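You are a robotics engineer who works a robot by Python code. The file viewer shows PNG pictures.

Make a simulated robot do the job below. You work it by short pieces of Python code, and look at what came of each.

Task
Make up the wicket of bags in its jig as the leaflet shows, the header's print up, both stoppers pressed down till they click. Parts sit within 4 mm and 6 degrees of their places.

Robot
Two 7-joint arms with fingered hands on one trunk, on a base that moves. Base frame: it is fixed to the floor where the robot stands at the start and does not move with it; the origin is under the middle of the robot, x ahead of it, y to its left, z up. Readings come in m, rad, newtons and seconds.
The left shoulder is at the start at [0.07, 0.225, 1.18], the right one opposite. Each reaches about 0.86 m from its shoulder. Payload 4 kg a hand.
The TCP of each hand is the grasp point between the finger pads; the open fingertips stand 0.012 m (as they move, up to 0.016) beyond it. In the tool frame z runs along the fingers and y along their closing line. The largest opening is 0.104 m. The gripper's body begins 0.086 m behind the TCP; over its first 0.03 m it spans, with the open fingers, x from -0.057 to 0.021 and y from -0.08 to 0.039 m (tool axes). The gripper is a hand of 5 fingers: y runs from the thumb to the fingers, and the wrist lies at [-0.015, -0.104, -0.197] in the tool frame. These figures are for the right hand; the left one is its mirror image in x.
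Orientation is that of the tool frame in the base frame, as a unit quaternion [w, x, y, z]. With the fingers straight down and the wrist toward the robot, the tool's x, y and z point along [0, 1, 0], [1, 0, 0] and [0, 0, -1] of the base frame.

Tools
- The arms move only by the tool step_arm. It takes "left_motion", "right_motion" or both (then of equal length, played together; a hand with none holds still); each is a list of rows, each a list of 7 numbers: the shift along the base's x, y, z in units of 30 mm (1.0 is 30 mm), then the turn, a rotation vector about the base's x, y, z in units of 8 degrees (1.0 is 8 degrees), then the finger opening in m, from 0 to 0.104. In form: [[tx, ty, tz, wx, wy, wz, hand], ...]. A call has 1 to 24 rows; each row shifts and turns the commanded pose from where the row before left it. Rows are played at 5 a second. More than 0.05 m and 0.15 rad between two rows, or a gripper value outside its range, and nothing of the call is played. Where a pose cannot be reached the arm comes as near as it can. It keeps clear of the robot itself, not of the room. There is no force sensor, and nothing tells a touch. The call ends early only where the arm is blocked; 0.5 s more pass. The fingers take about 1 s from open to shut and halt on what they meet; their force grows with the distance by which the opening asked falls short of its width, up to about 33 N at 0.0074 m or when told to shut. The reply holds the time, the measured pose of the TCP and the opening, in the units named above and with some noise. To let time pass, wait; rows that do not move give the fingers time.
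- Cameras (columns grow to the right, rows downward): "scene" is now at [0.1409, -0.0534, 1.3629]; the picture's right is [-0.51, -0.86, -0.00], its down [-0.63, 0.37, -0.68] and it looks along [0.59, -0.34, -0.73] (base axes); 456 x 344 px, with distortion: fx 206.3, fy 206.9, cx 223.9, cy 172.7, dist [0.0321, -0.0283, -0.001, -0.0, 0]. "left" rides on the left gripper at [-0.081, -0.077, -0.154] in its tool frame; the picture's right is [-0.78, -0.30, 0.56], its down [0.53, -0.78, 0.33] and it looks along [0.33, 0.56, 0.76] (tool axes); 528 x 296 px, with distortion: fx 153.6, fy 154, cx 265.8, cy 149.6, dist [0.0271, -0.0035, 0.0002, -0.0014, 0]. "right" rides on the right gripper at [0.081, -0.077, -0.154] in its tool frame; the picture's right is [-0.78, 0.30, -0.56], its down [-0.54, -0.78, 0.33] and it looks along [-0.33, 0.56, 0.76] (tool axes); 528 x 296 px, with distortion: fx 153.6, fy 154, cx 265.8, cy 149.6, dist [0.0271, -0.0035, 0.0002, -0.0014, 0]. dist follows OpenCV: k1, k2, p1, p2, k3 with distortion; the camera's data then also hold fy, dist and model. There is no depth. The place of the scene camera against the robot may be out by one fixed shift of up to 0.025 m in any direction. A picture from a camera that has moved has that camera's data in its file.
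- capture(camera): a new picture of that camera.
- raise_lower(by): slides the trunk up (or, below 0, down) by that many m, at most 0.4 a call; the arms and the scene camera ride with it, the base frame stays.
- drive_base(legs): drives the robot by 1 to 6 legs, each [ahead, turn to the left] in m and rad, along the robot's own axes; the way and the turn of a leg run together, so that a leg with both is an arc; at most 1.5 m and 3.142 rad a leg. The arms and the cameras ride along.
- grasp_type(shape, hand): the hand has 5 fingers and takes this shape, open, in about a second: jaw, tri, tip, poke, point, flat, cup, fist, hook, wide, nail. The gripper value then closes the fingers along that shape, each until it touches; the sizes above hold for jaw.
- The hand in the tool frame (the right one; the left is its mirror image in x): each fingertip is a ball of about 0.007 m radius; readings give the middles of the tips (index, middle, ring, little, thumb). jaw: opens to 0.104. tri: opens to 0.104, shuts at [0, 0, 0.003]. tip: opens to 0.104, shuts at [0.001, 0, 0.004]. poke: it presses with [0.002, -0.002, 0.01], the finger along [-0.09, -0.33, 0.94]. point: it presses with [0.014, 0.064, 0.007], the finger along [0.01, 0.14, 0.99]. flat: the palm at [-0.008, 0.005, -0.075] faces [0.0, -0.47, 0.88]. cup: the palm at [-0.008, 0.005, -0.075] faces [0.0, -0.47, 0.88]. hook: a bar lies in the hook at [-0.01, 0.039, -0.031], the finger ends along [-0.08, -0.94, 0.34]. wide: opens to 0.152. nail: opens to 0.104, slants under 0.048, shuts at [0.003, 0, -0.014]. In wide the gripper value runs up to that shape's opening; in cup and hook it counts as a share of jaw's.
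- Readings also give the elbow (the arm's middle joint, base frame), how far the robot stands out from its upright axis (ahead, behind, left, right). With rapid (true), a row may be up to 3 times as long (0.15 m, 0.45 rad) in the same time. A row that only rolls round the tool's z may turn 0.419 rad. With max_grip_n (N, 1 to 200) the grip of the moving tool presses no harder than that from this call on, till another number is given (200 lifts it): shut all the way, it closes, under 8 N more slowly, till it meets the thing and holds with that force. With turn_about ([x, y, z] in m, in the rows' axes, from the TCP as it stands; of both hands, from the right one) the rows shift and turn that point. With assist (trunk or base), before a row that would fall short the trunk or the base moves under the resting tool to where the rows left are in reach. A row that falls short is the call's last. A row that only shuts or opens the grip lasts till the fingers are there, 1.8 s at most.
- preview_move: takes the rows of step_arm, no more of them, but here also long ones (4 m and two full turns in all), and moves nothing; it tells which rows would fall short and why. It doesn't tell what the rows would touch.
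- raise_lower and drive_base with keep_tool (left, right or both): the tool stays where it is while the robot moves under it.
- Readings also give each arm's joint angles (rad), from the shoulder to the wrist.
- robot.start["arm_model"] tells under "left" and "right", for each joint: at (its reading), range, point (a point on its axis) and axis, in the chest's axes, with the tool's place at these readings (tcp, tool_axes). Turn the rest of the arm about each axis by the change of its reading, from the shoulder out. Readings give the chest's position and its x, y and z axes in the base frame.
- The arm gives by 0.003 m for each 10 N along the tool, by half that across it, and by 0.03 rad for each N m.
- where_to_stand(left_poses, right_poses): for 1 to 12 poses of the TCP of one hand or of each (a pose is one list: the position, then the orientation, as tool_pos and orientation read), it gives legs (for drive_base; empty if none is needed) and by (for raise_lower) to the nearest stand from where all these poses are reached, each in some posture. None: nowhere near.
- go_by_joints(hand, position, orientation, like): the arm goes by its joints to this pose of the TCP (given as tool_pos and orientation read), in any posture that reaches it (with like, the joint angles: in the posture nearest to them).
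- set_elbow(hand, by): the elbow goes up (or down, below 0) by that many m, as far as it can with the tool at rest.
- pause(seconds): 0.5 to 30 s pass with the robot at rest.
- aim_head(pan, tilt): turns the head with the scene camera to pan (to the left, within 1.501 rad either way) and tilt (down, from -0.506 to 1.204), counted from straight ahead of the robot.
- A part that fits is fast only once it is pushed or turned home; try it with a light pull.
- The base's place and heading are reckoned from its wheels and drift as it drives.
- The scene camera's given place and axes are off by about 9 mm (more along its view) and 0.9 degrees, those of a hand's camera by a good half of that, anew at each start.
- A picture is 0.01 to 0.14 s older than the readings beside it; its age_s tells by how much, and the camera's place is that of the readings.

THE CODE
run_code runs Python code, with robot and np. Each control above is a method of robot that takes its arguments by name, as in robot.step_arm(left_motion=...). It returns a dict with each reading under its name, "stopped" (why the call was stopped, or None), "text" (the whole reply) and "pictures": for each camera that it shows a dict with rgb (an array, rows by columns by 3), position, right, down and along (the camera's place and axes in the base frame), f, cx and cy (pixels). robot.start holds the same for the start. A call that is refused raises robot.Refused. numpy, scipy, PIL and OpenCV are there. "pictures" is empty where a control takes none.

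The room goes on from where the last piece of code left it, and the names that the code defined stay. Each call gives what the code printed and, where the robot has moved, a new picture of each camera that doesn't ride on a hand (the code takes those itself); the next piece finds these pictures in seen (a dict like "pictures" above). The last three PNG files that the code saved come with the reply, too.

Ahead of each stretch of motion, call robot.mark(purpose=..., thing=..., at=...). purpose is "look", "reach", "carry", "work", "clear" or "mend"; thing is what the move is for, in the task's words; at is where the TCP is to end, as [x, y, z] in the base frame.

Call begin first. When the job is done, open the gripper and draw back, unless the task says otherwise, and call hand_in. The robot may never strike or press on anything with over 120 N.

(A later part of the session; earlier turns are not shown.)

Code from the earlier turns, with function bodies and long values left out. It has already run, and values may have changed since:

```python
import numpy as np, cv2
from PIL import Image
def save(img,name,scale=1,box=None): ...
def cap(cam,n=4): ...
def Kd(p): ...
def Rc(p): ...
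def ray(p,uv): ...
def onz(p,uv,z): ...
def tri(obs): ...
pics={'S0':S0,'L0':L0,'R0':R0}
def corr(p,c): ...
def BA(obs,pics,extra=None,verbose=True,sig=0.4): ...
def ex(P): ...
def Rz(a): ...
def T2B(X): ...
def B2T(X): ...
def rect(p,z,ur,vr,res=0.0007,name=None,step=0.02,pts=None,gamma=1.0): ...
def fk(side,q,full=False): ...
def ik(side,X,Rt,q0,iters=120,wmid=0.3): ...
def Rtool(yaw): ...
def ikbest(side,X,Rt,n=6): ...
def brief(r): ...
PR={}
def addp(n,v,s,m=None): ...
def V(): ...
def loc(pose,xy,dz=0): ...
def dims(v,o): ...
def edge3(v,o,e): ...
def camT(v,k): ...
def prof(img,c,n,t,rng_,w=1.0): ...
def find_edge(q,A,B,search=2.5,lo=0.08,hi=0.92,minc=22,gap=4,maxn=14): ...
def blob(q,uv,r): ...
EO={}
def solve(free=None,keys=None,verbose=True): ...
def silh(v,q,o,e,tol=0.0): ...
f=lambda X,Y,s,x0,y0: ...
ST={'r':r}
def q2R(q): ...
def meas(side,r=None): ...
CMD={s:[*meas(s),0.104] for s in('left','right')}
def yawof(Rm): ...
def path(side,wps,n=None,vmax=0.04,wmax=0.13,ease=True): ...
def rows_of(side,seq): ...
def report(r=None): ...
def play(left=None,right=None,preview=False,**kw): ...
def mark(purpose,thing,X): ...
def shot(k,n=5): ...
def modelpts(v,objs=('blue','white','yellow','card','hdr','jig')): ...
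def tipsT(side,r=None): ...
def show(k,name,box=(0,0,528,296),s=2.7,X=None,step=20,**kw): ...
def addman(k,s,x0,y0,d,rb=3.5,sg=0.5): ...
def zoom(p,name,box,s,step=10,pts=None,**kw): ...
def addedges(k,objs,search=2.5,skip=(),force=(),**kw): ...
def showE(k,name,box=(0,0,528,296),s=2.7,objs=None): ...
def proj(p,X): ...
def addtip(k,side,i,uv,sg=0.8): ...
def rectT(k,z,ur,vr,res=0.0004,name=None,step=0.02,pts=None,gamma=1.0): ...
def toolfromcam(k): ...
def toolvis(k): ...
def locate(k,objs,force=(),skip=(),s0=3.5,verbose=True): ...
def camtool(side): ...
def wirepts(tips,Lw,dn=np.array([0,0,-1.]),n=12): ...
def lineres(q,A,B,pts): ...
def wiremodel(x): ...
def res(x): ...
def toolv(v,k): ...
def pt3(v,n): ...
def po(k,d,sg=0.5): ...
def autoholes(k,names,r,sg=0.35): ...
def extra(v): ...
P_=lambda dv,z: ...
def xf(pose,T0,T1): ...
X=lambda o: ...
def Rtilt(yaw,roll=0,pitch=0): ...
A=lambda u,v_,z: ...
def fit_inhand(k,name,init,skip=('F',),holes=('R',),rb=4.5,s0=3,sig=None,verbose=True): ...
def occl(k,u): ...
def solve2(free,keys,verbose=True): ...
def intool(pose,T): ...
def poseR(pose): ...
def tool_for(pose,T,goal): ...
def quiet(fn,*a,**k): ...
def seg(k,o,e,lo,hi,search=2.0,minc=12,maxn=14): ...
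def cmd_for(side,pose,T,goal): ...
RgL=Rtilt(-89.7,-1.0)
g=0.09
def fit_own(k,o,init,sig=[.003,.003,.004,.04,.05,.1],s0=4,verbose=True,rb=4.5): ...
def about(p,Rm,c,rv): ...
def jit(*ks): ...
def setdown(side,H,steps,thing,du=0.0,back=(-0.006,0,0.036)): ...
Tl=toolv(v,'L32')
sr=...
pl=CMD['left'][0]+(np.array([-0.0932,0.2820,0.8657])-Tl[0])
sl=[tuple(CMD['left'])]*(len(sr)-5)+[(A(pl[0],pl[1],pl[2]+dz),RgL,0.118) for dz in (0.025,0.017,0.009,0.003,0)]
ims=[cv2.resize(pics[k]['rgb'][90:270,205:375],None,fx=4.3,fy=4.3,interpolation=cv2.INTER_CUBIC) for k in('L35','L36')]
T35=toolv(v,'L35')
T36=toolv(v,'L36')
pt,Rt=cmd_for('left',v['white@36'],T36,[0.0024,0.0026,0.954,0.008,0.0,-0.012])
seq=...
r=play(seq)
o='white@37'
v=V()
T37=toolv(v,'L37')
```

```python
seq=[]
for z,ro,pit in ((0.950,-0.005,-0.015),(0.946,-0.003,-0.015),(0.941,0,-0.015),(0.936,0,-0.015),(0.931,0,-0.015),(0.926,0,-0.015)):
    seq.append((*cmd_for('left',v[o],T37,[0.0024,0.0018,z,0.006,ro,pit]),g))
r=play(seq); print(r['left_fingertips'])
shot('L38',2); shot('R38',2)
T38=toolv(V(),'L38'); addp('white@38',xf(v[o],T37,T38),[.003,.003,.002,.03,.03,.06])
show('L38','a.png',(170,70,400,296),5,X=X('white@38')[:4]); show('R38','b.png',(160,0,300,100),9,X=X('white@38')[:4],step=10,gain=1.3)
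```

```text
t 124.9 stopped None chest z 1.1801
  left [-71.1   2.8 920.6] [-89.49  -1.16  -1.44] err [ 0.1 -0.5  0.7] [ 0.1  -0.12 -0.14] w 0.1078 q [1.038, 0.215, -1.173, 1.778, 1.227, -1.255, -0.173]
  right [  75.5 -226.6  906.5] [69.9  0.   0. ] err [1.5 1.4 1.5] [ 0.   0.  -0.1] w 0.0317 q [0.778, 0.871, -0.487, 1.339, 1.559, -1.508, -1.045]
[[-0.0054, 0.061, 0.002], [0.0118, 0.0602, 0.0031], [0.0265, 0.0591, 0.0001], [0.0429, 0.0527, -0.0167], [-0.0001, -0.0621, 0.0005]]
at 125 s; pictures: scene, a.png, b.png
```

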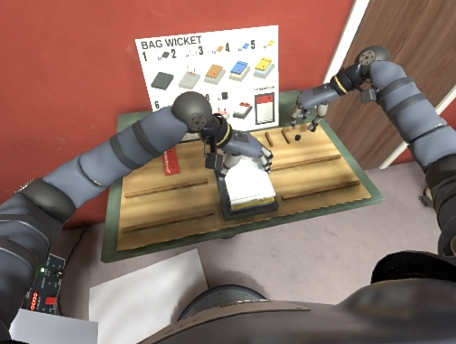

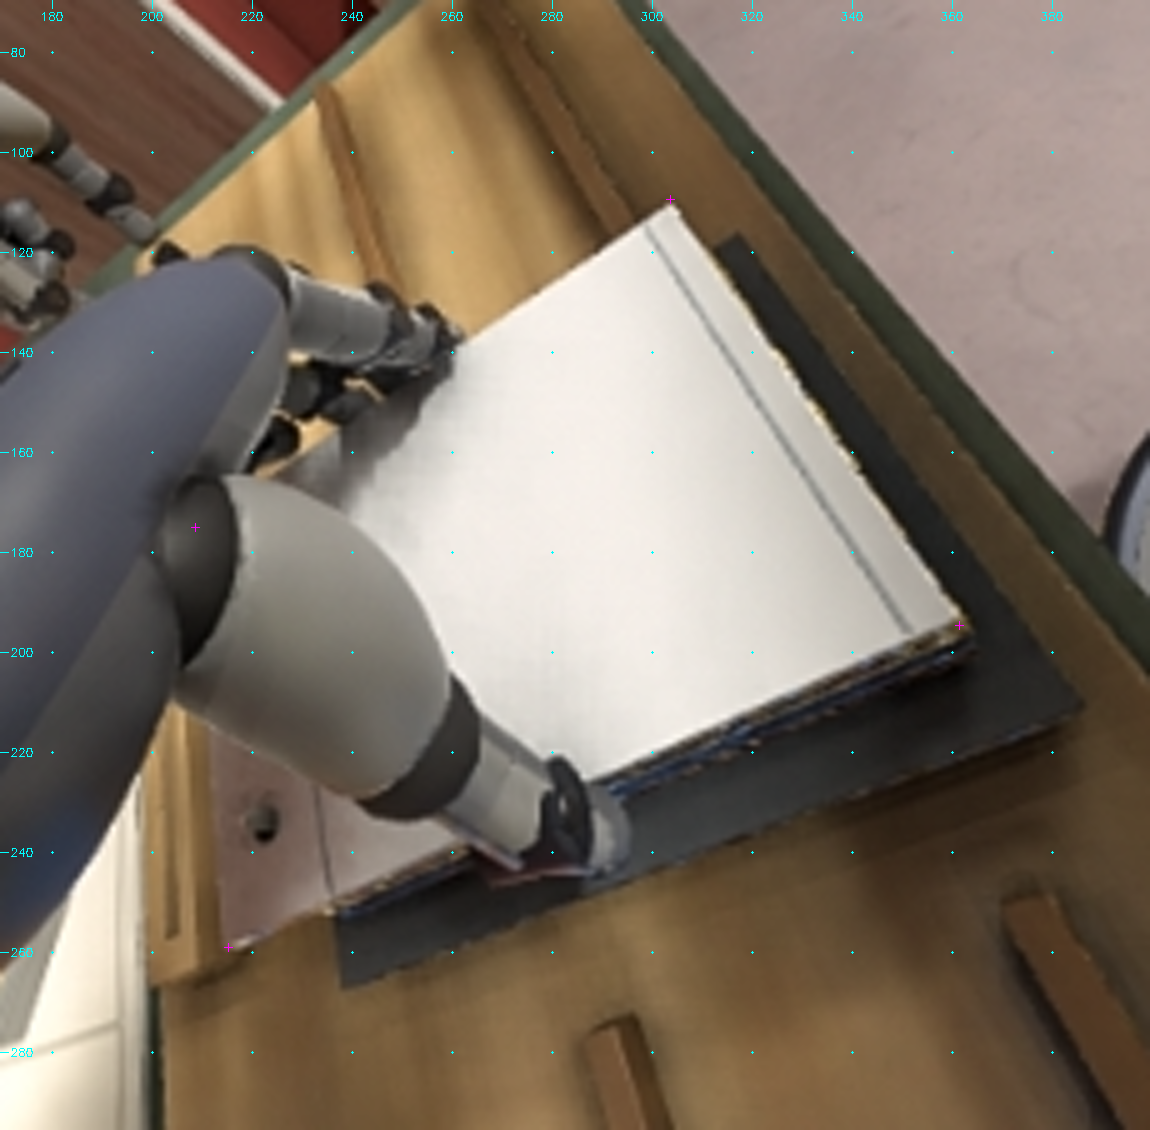

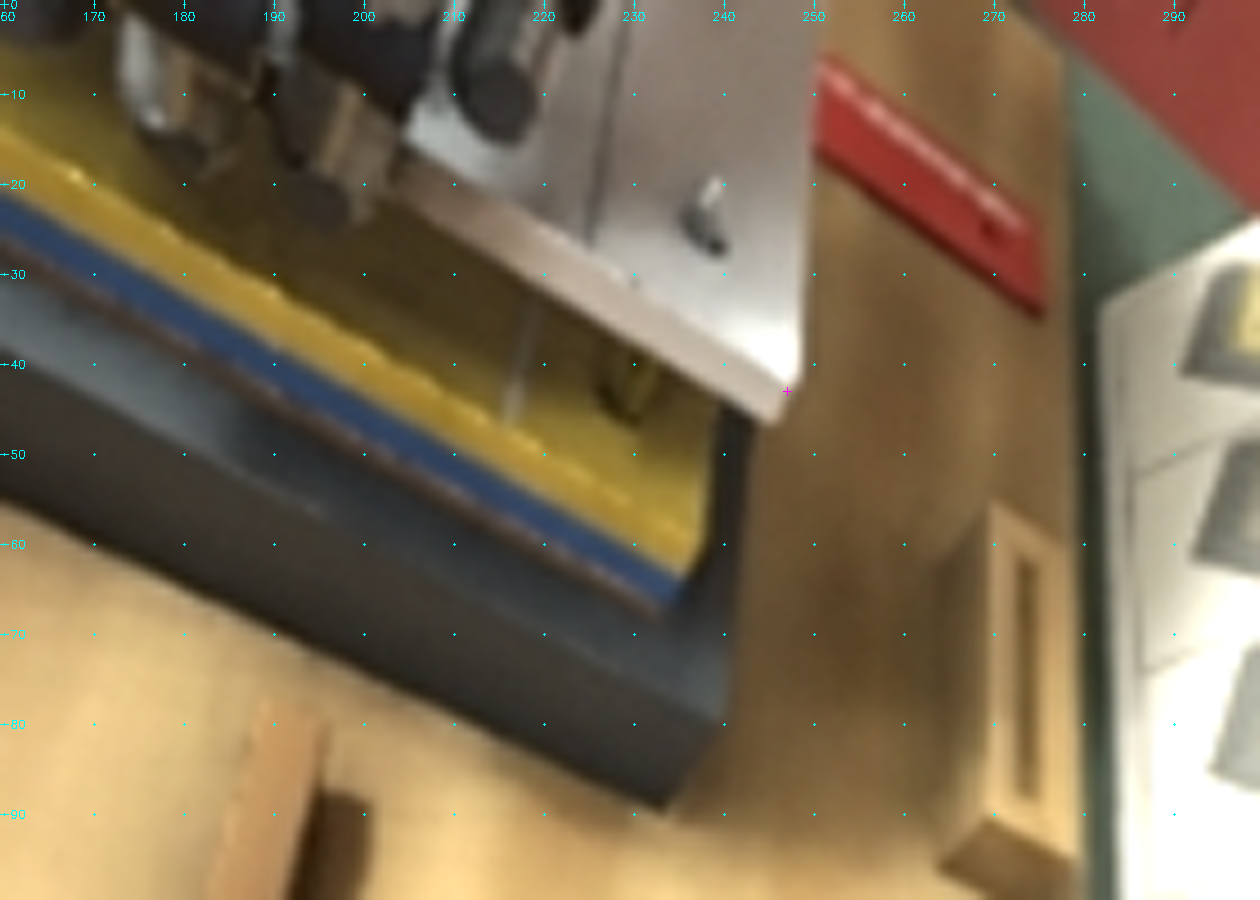

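```python
r=setdown('left',np.array([0.0024,0.0024,0.927]),((-0.006,0.2),(-0.012,0.4),(-0.017,0.5),(-0.0195,0.5)),'white pack of bags',du=-0.0013,back=(-0.006,0,0.04))
shot('L39',2); shot('R39',2)
show('L39','a.png',(170,70,400,296),5,X=[]); show('R39','b.png',(160,0,300,100),9,X=[],step=10,gain=1.3)
# header from the earlier close views
PR['hdrD'][1][:]=[0.0175,-0.0245,0.055,0.035]; PR['hdrD'][0][:]=PR['hdrD'][1]
a=rectT('L24',0.8555,(0.0,0.15),(0.14,0.25),0.0002,None,0.01); b=rectT('L11',0.8555,(0.0,0.15),(0.14,0.25),0.0002,None,0.01); c=rectT('R36',0.8555,(0.0,0.15),(0.14,0.25),0.0002,None,0.01)
Image.fromarray(np.hstack([a,b,c])).save('c.png')
```

```text
t 126.0 stopped None chest z 1.1803
  left [-73.4   2.2 902. ] [-89.37  -1.21  -1.78] err [-0.8 -1.1  0.9] [ 0.04 -0.28 -0.03] w 0.1078 q [1.014, 0.223, -1.201, 1.766, 1.216, -1.218, -0.188]
  right [  75.5 -226.8  906.6] [69.9  0.   0. ] err [1.5 1.2 1.6] [ 0.   0.  -0.1] w 0.0317 q [0.778, 0.871, -0.487, 1.339, 1.559, -1.506, -1.045]
t 128.1 stopped None chest z 1.1802
  left [-80.3   2.5 941.8] [-89.37  -1.1   -1.8 ] err [-1.7 -0.8  0.7] [ 0.15 -0.26 -0.03] w 0.1243 q [1.073, 0.213, -1.161, 1.813, 1.253, -1.285, -0.124]
  right [  75.4 -226.9  906.5] [69.9  0.   0. ] err [1.4 1.1 1.5] [ 0.   0.  -0.1] w 0.0317 q [0.778, 0.871, -0.487, 1.339, 1.559, -1.506, -1.045]
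at 128 s; pictures: scene, a.png, b.png, c.png
```

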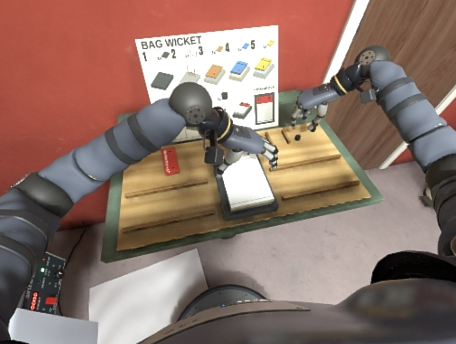

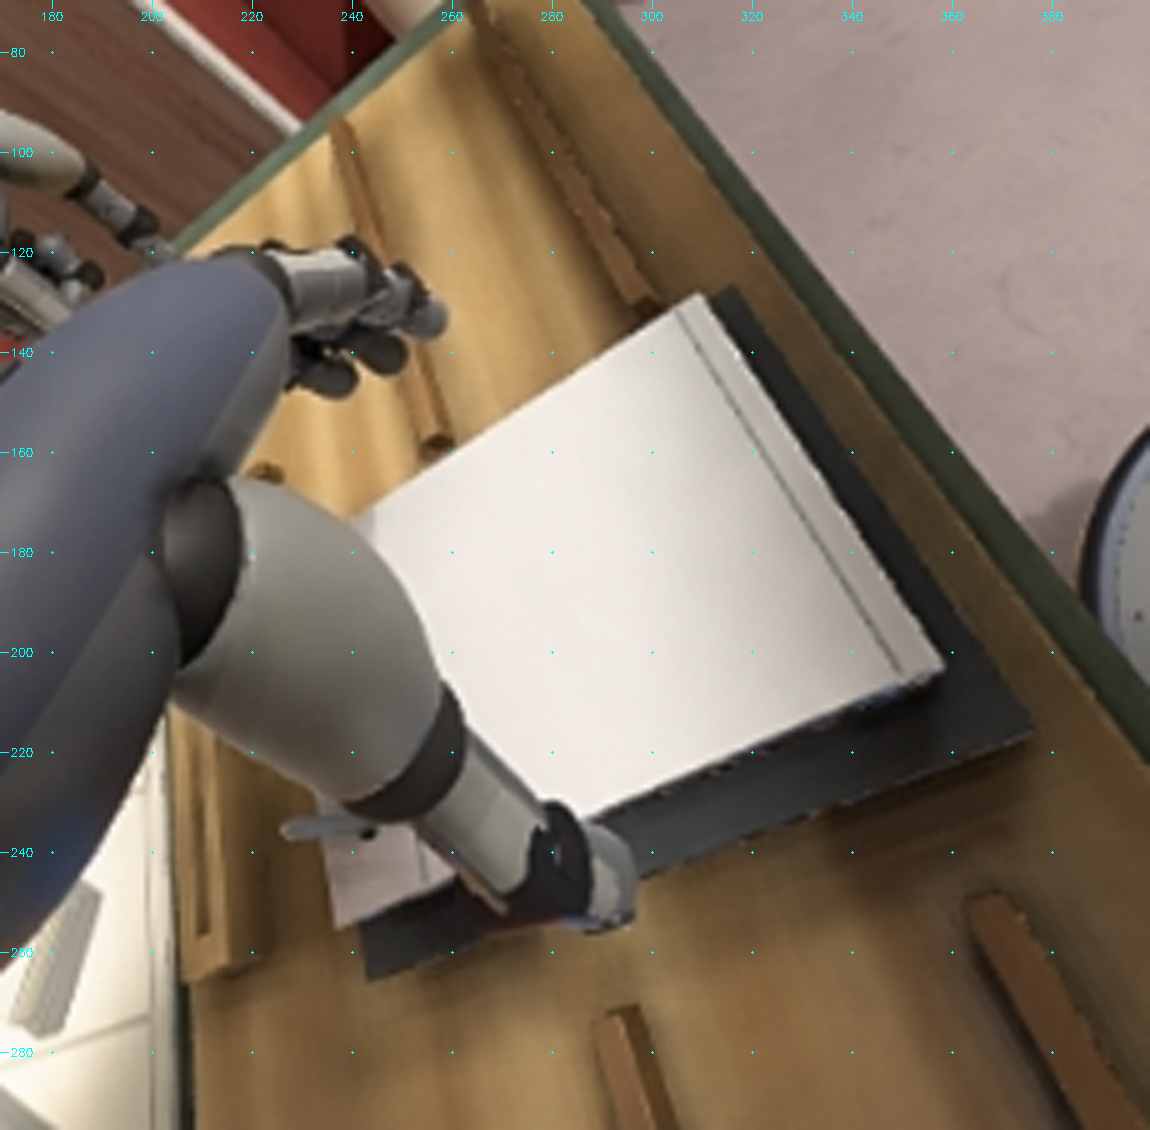

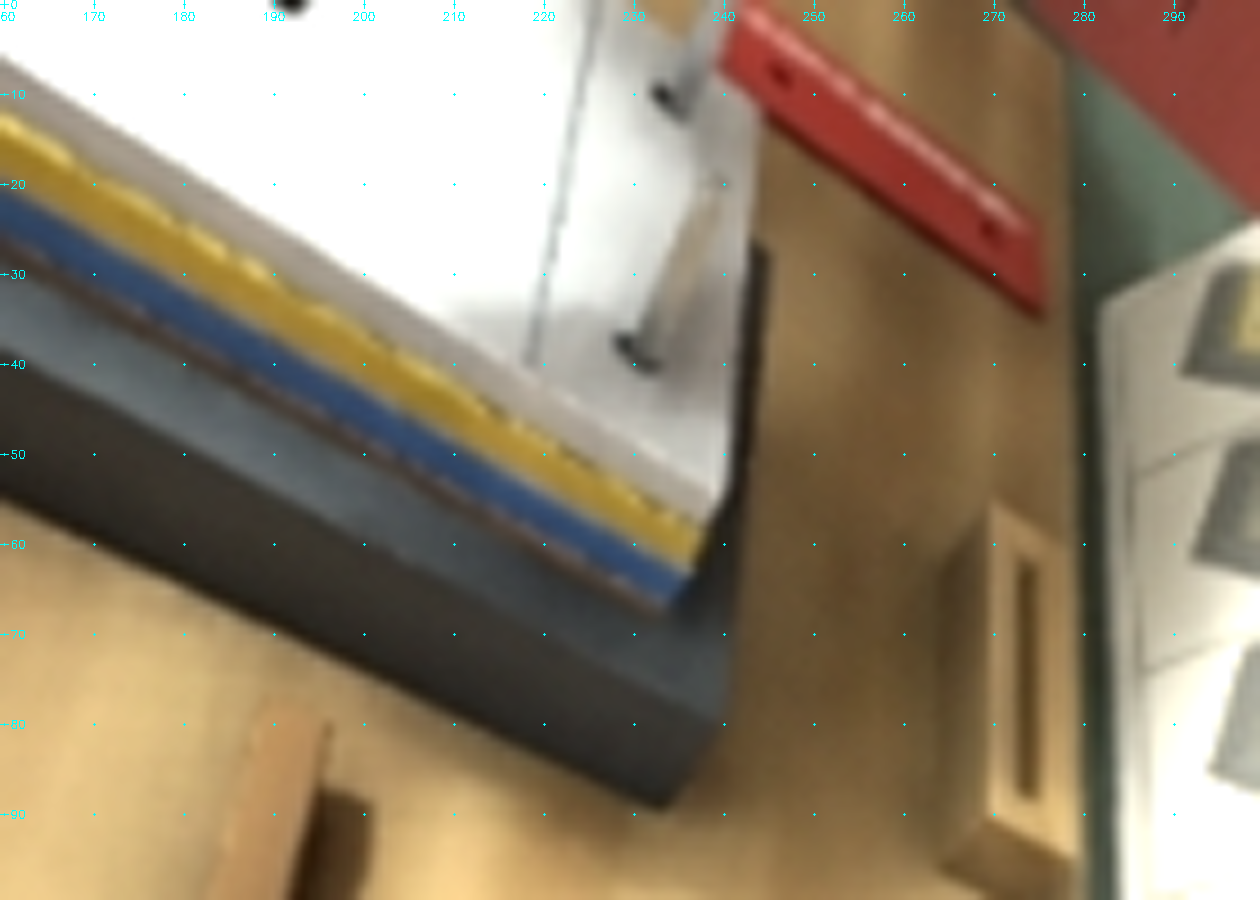

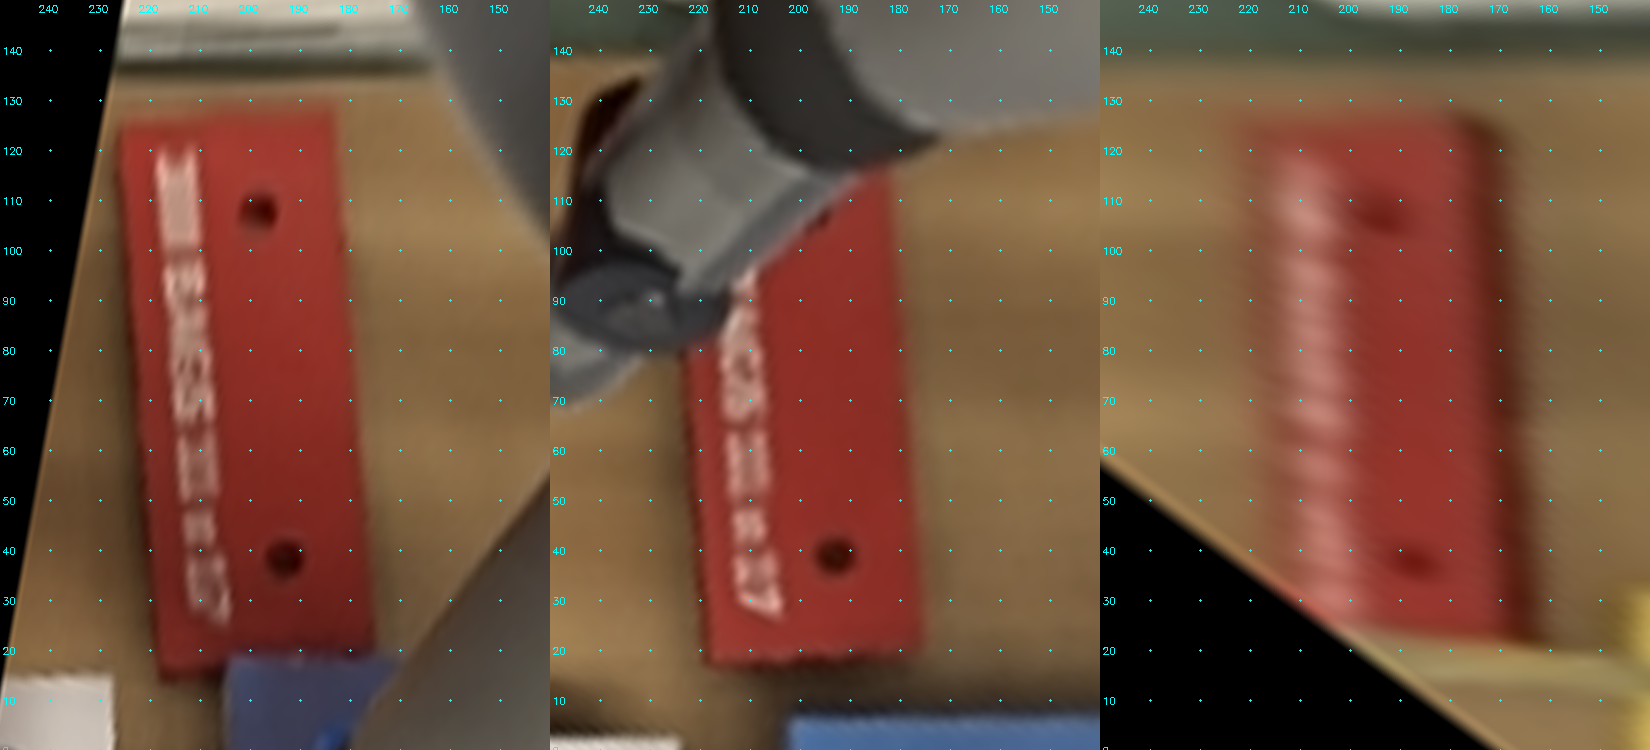

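```python
mark('reach','header',(0.0735,0.199,0.86))
r=robot.grasp_type(shape='nail',hand='left'); CMD['left'][2]=0.104; print(r['left_fingertips'])
Rh=Rtool(-85.7)
sl=path('left',[((-0.07,0.06,0.965),None,0.09),((0.02,0.17,0.95),Rh,0.06),((0.075,0.2005,0.89),None,0.050)],vmax=0.034)
r=play(sl); print(r['left_fingertips'])
shot('L40',3); shot('S40',3); shot('R40',3)
show('L40','a.png',(200,110,380,280),7,X=np.r_[X('hdr')[:6],tipsT('left')]); show('S40','b.png',(120,105,220,185),13,X=np.r_[X('hdr')[:6],tipsT('left')],step=10); show('R40','c.png',(220,0,320,60),12,X=np.r_[X('hdr')[:6],tipsT('left')],step=10)
```

```text
[[0.0005, 0.0547, 0.0039], [0.0089, -0.0034, -0.0427], [0.0249, -0.0076, -0.0485], [0.0368, -0.0093, -0.0559], [-0.0005, -0.0606, 0.0008]]
t 131.5 stopped None chest z 1.1803
  left [ 72.9 200.  890.5] [-8.579e+01  2.300e-01 -3.000e-02] err [-2.1 -0.5  0.5] [ 0.22  0.05 -0.09] w 0.0411 q [1.018, 0.525, -0.981, 1.456, 1.499, -1.302, -0.773]
  right [  75.4 -226.9  906.6] [69.9  0.   0. ] err [1.4 1.1 1.6] [ 0.   0.  -0.1] w 0.0317 q [0.778, 0.871, -0.487, 1.339, 1.559, -1.506, -1.045]
[[-0.0018, 0.0248, -0.0125], [0.0085, -0.0038, -0.0481], [0.0245, -0.0073, -0.0552], [0.0355, -0.008, -0.0634], [-0.0002, -0.0271, -0.0099]]
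at 132 s; pictures: scene, a.png, b.png, c.png
```

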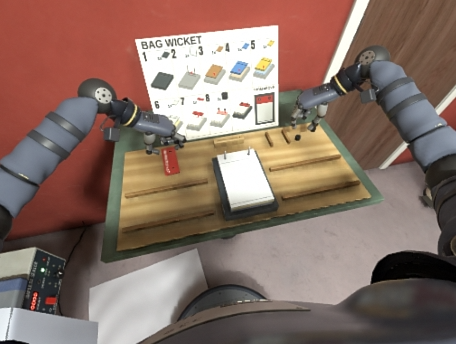

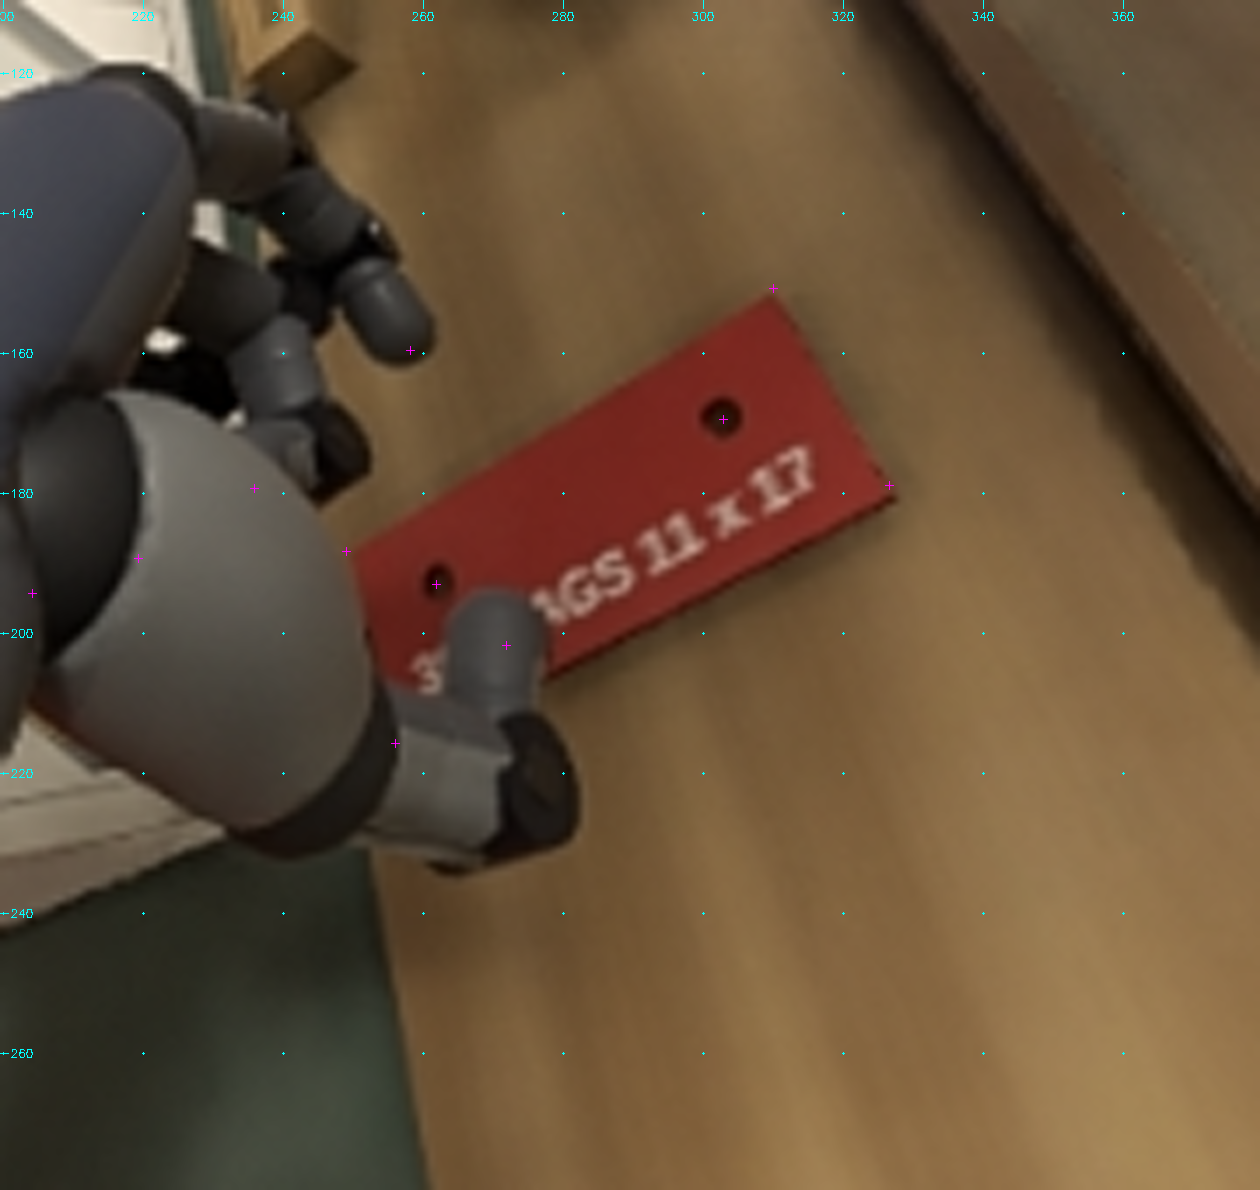

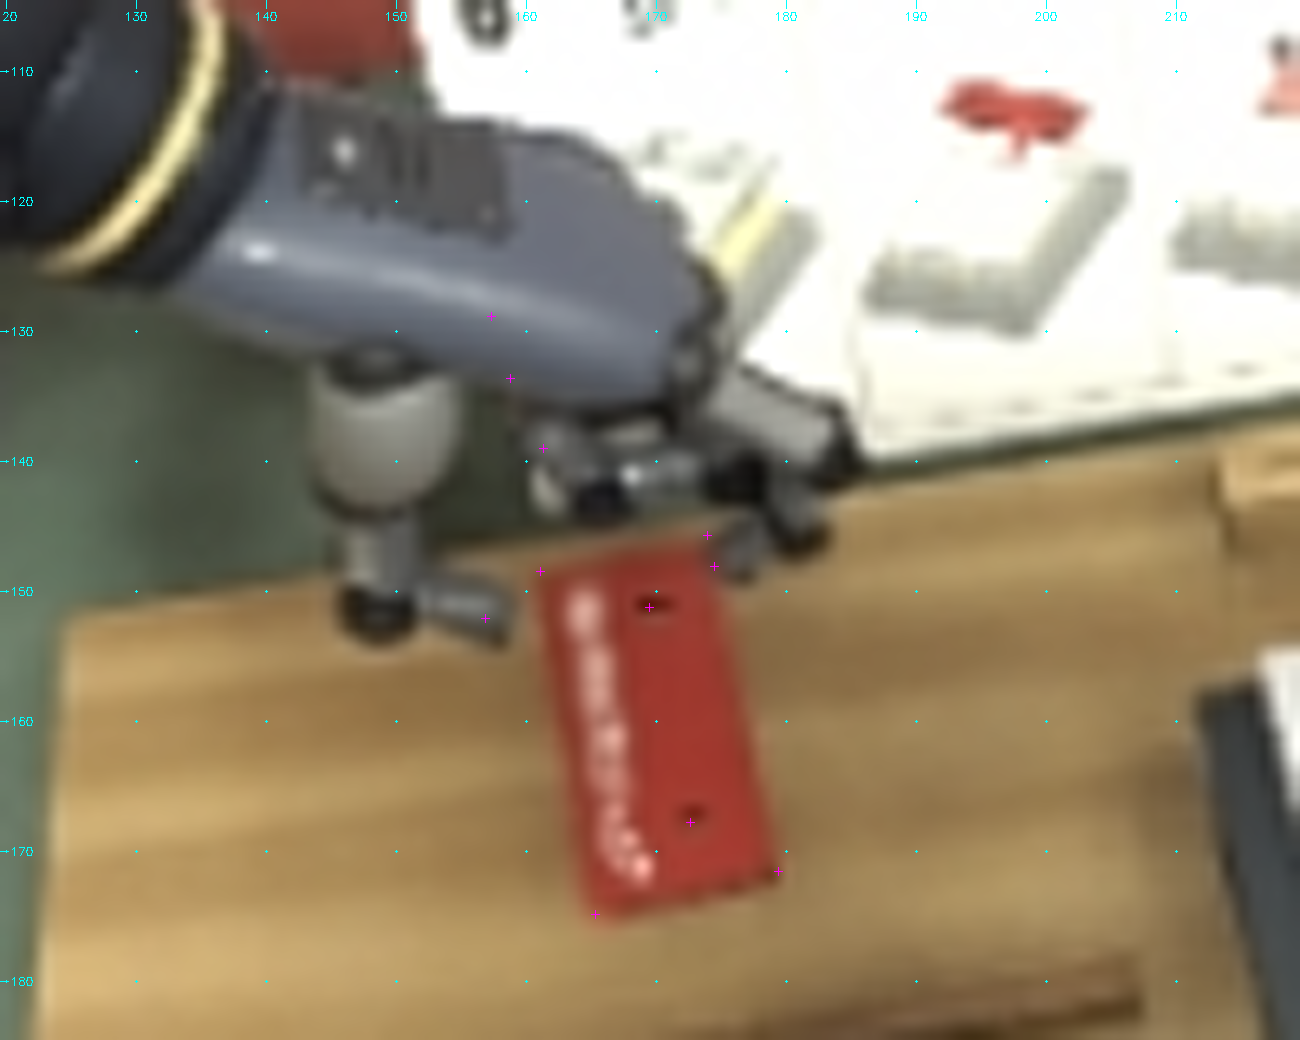

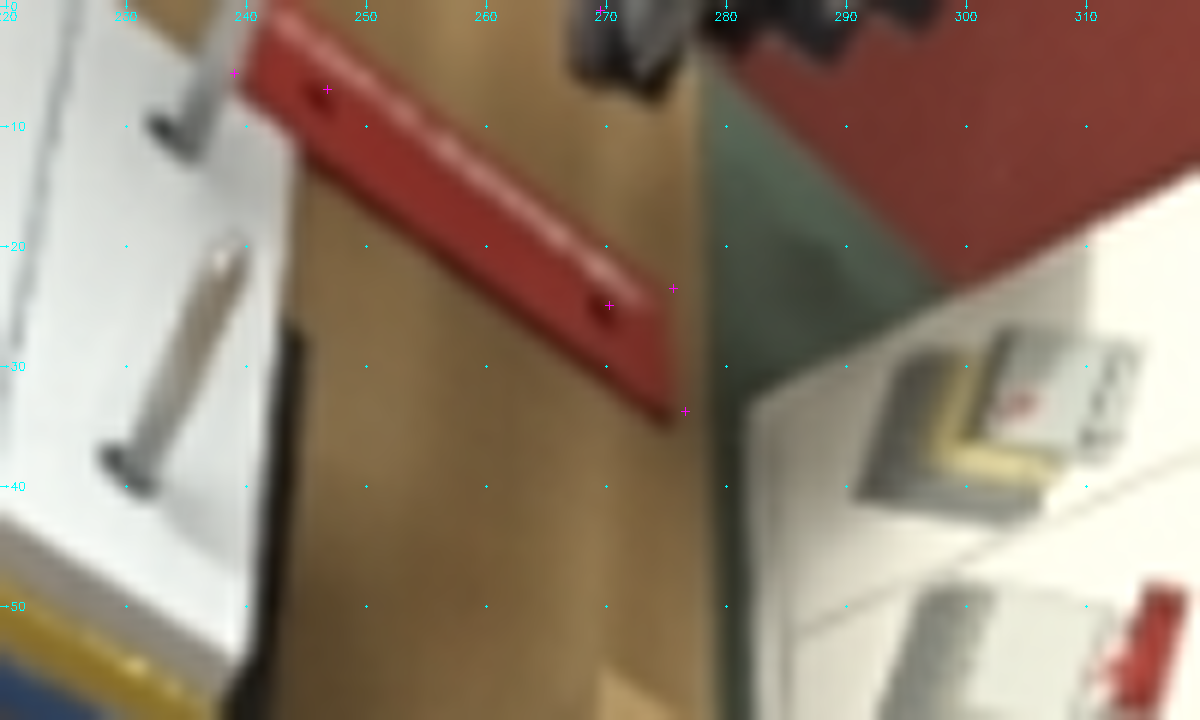

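```python
import inspect
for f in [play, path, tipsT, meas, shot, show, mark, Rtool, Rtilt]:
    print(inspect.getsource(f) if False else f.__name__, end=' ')
print()
print(CMD)
print(meas('left'), meas('right'))
print(tipsT('left'))
```

```text
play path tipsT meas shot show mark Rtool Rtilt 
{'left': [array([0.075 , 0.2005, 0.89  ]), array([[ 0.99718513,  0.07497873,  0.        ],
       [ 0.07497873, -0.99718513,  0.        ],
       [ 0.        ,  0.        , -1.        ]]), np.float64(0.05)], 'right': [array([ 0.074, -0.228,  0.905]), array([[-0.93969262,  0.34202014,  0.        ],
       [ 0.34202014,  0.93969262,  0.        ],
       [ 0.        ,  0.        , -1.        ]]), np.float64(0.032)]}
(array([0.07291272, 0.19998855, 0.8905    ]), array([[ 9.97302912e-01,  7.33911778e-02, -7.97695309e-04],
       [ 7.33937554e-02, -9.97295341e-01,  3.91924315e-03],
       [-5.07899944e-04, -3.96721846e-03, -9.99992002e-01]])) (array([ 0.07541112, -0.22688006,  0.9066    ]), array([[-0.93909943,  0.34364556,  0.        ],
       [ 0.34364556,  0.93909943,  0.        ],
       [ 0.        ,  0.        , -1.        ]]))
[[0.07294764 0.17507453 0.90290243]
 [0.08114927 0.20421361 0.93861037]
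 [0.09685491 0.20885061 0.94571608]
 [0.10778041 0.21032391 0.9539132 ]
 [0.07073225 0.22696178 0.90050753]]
at 132 s; pictures: none, as the robot has not moved
```

```python
print(list(pics.keys())[-12:])
v=V()
print([k for k in v if not k.startswith(('c:','T:'))][:200])
```

```text
['L36', 'S36', 'L37', 'R37', 'S37', 'L38', 'R38', 'L39', 'R39', 'L40', 'S40', 'R40']
['cL', 'cR', 'cS0', 'cS', 'base0', 'jig', 'jigD', 'slotD', 'packD', 'blue', 'white', 'yellow', 'card', 'hdr', 'hdrD', 'board', 'boardD', 'tL', 'tR', 'lfL', 'lfR', 's1', 's2', 'jL0', 'jR0', 'jL1', 'jR1', 'jL2', 'jR2', 'jL3', 'jL4', 'jR3', 'jL5', 'jL6', 'jR6', 'jS6', 'jL7', 'jL8', 'jS7', 'jL9', 'jL10', 'jL11', 'jR11', 'jS11', 'wL', 'wR', 'jR12', 'jR13', 'jR14', 'jR15', 'jL15', 'card@1', 'jS15', 'jR16', 'jR17', 'jR18', 'jR19', 'jR20', 'card@19', 'card@20', 'jR21', 'jL21', 'card@21', 'jS21', 'jR22', 'jL22', 'card@22', 'jR23', 'jL23', 'jL24', 'jR24', 'jL25', 'jL26', 'blue@25', 'blue@26', 'jL27', 'jR27', 'blue@27', 'card@j', 'yellow@1', 'jS24', 'jS27', 'jL28', 'jR28', 'blue@28', 'jL29', 'jR29', 'jR30', 'jR31', 'jL31', 'yellow@30', 'yellow@31', 'jL32', 'jR32', 'yellow@32', 'jS31', 'jS32', 'blue@j', 'wL2', 'wR2', 'jL33', 'jR33', 'yellow@33', 'jL34', 'jR34', 'jL35', 'jR36', 'jL36', 'white@35', 'white@36', 'jL37', 'jR37', 'white@37', 'jS36', 'jS37', 'yellow@j', 'wL3', 'wR3', 'jL38', 'jR38', 'white@38', 'jL39', 'jR39', 'jL40', 'jR40']
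at 132 s; pictures: none, as the robot has not moved
```

```python
show('L40','a.png',(100,40,420,296),4,X=X('hdr')+list(tipsT('left')))
v=V(); print(v['hdr'],v['hdrD'],v['board'],toolv(v,'L40'))
print(ST['r']['left_fingertips'])
print(robot.start['text'][:3000])
```

```text
[ 0.07382859  0.19548069  0.85543733 -1.49598233] [ 0.0175 -0.0245  0.055   0.035 ] [0.    0.    0.853 0.003] (array([0.07323495, 0.19788535, 0.89137486]), array([[ 0.99722215,  0.07446834, -0.00156459],
       [ 0.07447036, -0.99722241,  0.00127351],
       [-0.00146541, -0.00138648, -0.99999797]]))
[[-0.0018, 0.0248, -0.0125], [0.0085, -0.0038, -0.0481], [0.0245, -0.0073, -0.0552], [0.0355, -0.008, -0.0634], [-0.0002, -0.0271, -0.0099]]
clock: 0.0
left_tool_pos: [0.61, -0.0336, 1.0968]
left_orientation: [0.001, 0.707, 0.707, 0.0]
left_gripper_width: 0.1037
left_shape: jaw
left_fingertips: [[-0.0066, 0.0583, 0.0032], [0.0107, 0.0591, 0.0039], [0.0275, 0.06, -0.0006], [0.0425, 0.0572, -0.0194], [0.0001, -0.0589, 0.0023]]
left_joint angles: [1.279, -0.051, -0.763, 1.421, 0.414, -1.909, 0.819]
left_elbow: [0.3879, 0.1945, 1.1011]
right_tool_pos: [0.3463, -0.4267, 1.1364]
right_orientation: [-0.001, 0.707, 0.708, 0.0]
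right_gripper_width: 0.1037
right_shape: jaw
right_fingertips: [[0.0067, 0.058, 0.0038], [-0.0111, 0.0591, 0.004], [-0.0284, 0.0588, 0.0], [-0.0431, 0.0567, -0.0192], [0.0005, -0.0592, 0.002]]
right_joint angles: [-0.035, 1.246, 0.923, 2.234, 1.499, -1.894, 0.415]
right_elbow: [0.0796, -0.5432, 1.0907]
trunk travel left (down, up): [-0.675, 0.265]
robot x, y, heading: [0.0007, -0.0017, -0.002]
stands out: [0.686, 0.27, 0.308, 0.613]
chest position: [0.0002, -0.0004, 1.1797]
chest axes: [[1.0, 0.0, -0.0002], [0.0, 1.0, 0.0002], [0.0002, -0.0002, 1.0]]
head pan, tilt: [-0.531, 0.826]
at 132 s; pictures: a.png
```

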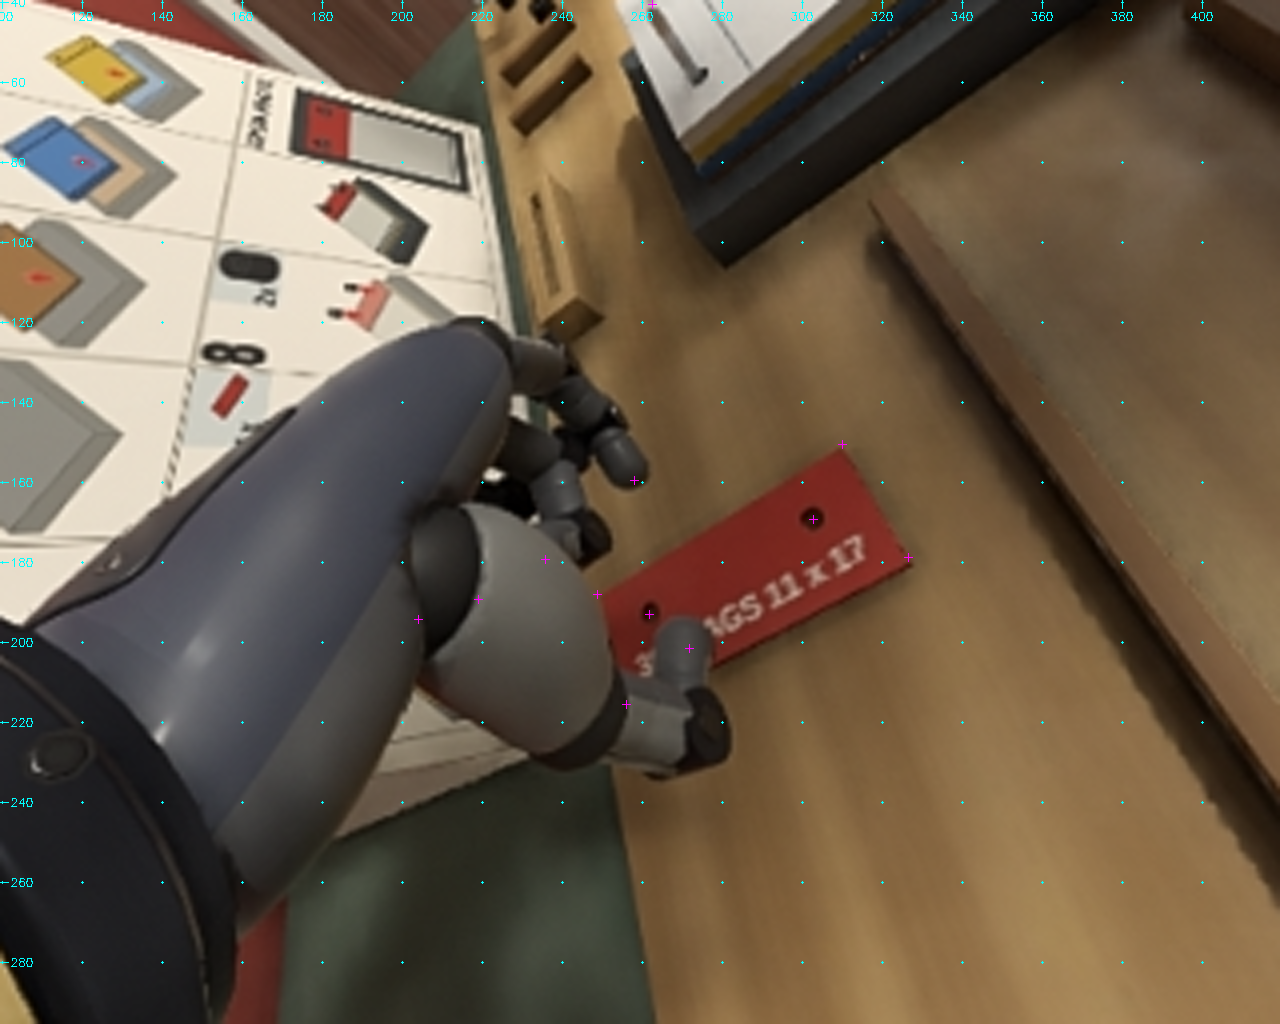

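```python
mark('reach','header',A(75,200,850))
seq=path('left',[(A(75.2,199.8,874),None,0.060)],n=3)
seq=[(p,R,0.060) for p,R,g in seq]
r=play(left=seq)
print(r['left_fingertips']); print(np.round(tipsT('left')*1000,1))
shot('L41'); show('L41','a.png',(180,110,380,270),6,X=X('hdr')+list(tipsT('left')))
```

```text
Traceback (most recent call last):
  File "code72", line 4, in <module>
    r=play(left=seq)
  File "code12", line 40, in play
    r=robot.step_arm(**args,**kw); ST['r']=r
Refused: 1128.6758108446174 is not a number from -50 to 50
at 132 s; pictures: none, as the robot has not moved
```

```python
print(A(.075,.2,.85), CMD['left'][0])
mark('reach','header',A(.075,.200,.850))
seq=path('left',[(A(.0752,.1998,.874),None,0.060)],n=3)
seq=[(p,R,0.060) for p,R,g in seq]
r=play(left=seq)
print(r['left_fingertips']); print(np.round(tipsT('left')*1000,1))
shot('L41'); show('L41','a.png',(180,110,380,270),6,X=X('hdr')+list(tipsT('left')))
```

```text
[0.075 0.2   0.85 ] [0.075  0.2005 0.89  ]
t 132.7 stopped None chest z 1.1803
  left [ 73.9 198.9 876. ] [-8.568e+01  2.300e-01 -3.000e-02] err [-1.3 -0.9  2. ] [0.22 0.05 0.02] w 0.0602 q [1.005, 0.527, -1.007, 1.442, 1.501, -1.269, -0.792]
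  right [  75.5 -226.6  906.6] [69.9  0.   0. ] err [1.5 1.4 1.6] [ 0.   0.  -0.1] w 0.0317 q [0.778, 0.871, -0.487, 1.339, 1.559, -1.506, -1.045]
[[0.0002, 0.037, -0.0047], [0.0087, -0.0042, -0.0469], [0.0243, -0.0068, -0.0554], [0.0357, -0.008, -0.0618], [0.0, -0.0367, -0.0064]]
[[ 76.9 162.  880.6]
 [ 82.3 203.5 922.9]
 [ 97.7 207.3 931.4]
 [109.  209.3 937.8]
 [ 71.2 235.4 882.5]]
at 133 s; pictures: scene, a.png
```

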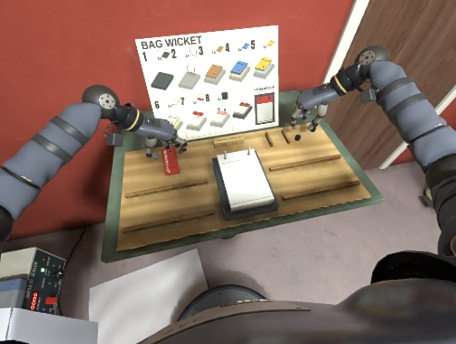

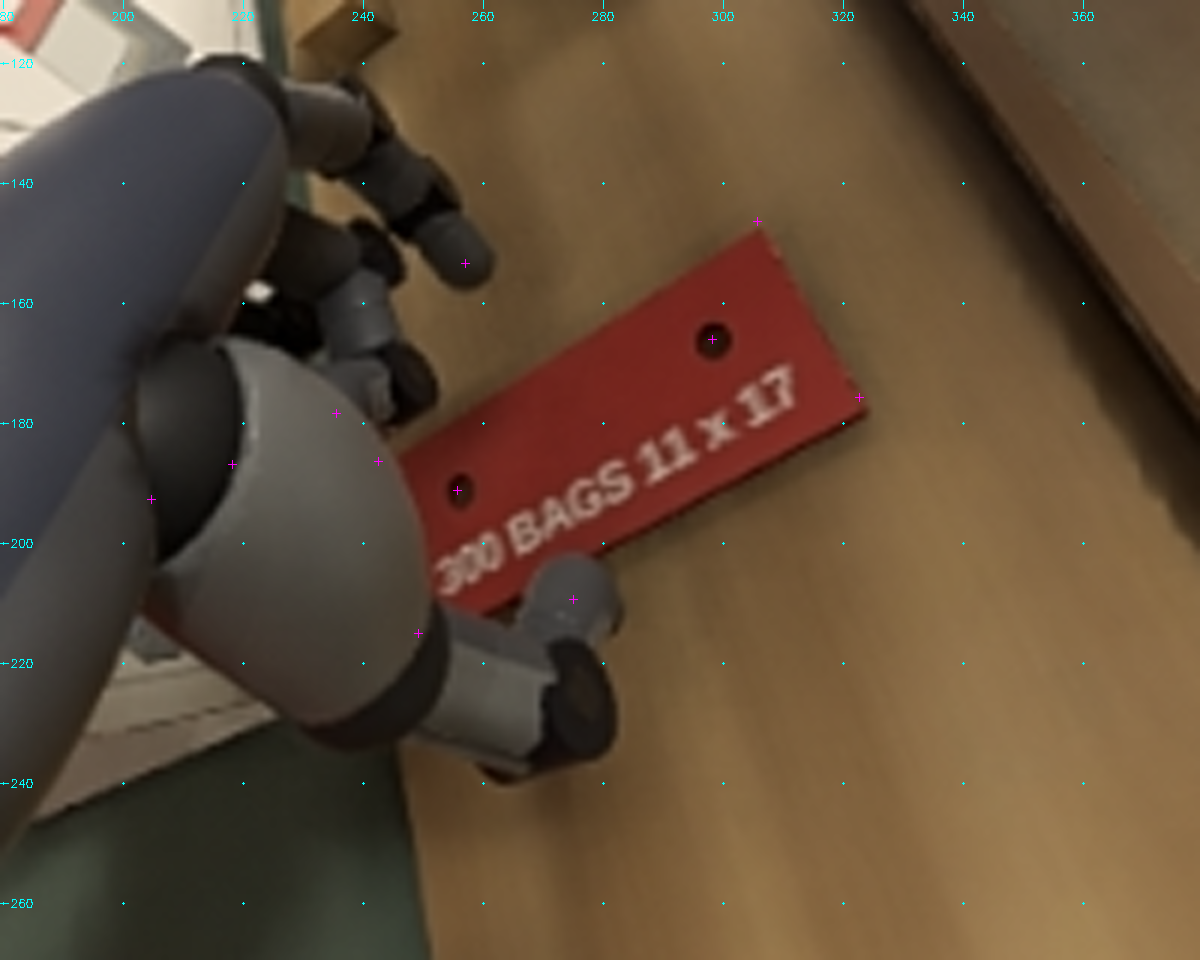

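```python
addp('hdr@41',np.r_[V()['hdr'],0,0],[.003,.003,.001,.03,.002,.002])
for it in range(3):
    s_=3.5 if it==0 else 1.75
    seg('L41','hdr@41','F',.25,.97,s_); seg('L41','hdr@41','R',.08,.92,s_); seg('L41','hdr@41','N',.03,.5,s_)
    autoholes('L41',['hdr@41.L','hdr@41.R'],3.8,.35)
    solve2(['hdr@41'],['L41'],it==2)
v=V(); print(v['hdr@41'], np.degrees(v['hdr@41'][3])); print(toolv(v,'L41'))
showE('L41','a.png',(220,130,340,230),10)
```

```text
L41 hdr@41F:-0.2/0.1 hdr@41R:0.0/0.2 hdr@41N:-0.2/0.1 hdr@41.L:(-0.3,1.2) hdr@41.R:(0.5,1.0)
hdr@41 [ 7.3100e+01  1.9770e+02  8.5680e+02 -1.5004e+03 -3.0000e-01 -5.0000e-01] +- [0.3 0.5 1.  6.7 2.  2.1]
cost 10.9 n 47
[ 7.31245563e-02  1.97729689e-01  8.56779076e-01 -1.50039684e+00
 -2.96719835e-04 -5.10653406e-04] -85.96640638101272
(array([0.07323024, 0.19883807, 0.87679694]), array([[ 9.97219179e-01,  7.44983857e-02, -1.97480605e-03],
       [ 7.44994287e-02, -9.97220950e-01,  4.59862198e-04],
       [-1.93505898e-03, -6.05705326e-04, -9.99997944e-01]]))
at 133 s; pictures: a.png
```

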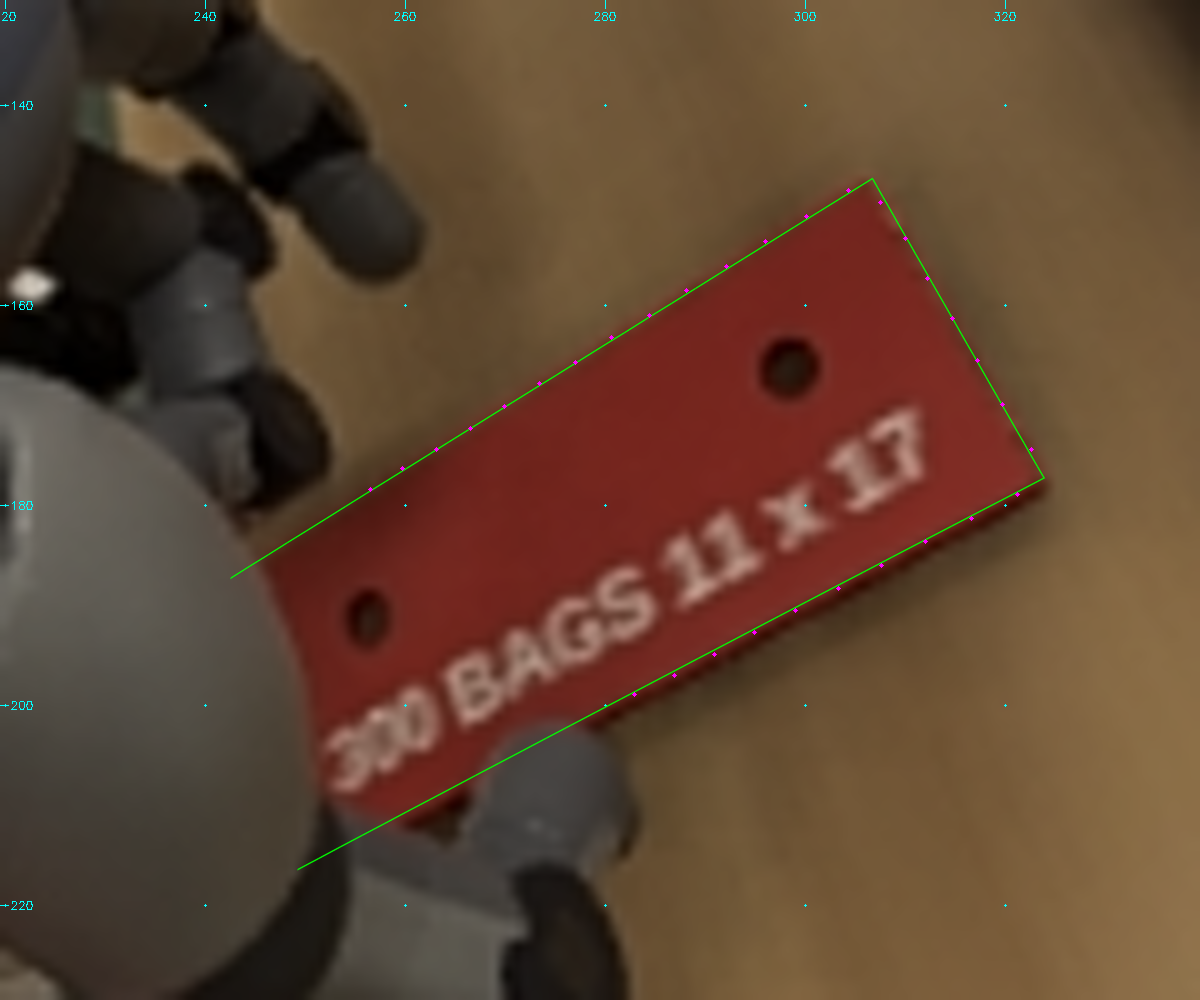

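```python
print(PR['hdrD'])
addp('hdrD',V()['hdrD'],[.002,.002,.002,.0001])
addp('hdr@41',V()['hdr@41'],[.003,.003,.005,.03,.002,.002])
PR['jL40'][2][:]=[.001]*3+[.002]*3
for it in range(3):
    seg('L41','hdr@41','F',.25,.97,1.75); seg('L41','hdr@41','R',.08,.92,1.75); seg('L41','hdr@41','N',.03,.5,1.75)
    seg('L40','hdr@41','F',.15,.97,2.5); seg('L40','hdr@41','R',.08,.92,2.5); seg('L40','hdr@41','N',.03,.55,2.5)
    autoholes('L41',['hdr@41.L','hdr@41.R'],3.8,.25);autoholes('L40',['hdr@41.L','hdr@41.R'],3.5,.25)
    solve2(['hdr@41','hdrD','jL40'],['L41','L40'],it==2)
v=V(); print(v['hdr@41'], np.degrees(v['hdr@41'][3]), v['hdrD'])
show('L41','a.png',(280,140,340,200),18,X=X('hdr@41'),gain=1.5)
show('L41','b.png',(230,170,300,230),16,X=X('hdr@41'),gain=1.8)
```

```text
[array([ 0.0175, -0.0245,  0.055 ,  0.035 ]), array([ 0.0175, -0.0245,  0.055 ,  0.035 ]), array([0.003, 0.003, 0.003, 0.003])]
L40 hdr@41F:0.0/0.0 hdr@41R:0.0/0.1 hdr@41N:0.0/0.1 hdr@41.L:(-0.0,-0.1) hdr@41.R:(0.0,0.0)
L41 hdr@41F:-0.0/0.1 hdr@41R:-0.0/0.2 hdr@41N:-0.0/0.1 hdr@41.L:(-0.0,0.2) hdr@41.R:(0.0,-0.1)
hdrD [ 16.6 -26.6  55.2  35. ] +- [0.3 0.3 0.3 0.1]
hdr@41 [ 7.3900e+01  1.9540e+02  8.5430e+02 -1.4945e+03 -3.0000e-01 -6.0000e-01] +- [0.5 0.4 1.  3.6 2.  2. ]
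cost 3.0 n 92
[ 7.38917934e-02  1.95375942e-01  8.54296796e-01 -1.49453226e+00
 -2.78381298e-04 -5.54459685e-04] -85.6303907135113 [ 0.0165585  -0.02660108  0.05515647  0.035     ]
at 133 s; pictures: a.png, b.png
```

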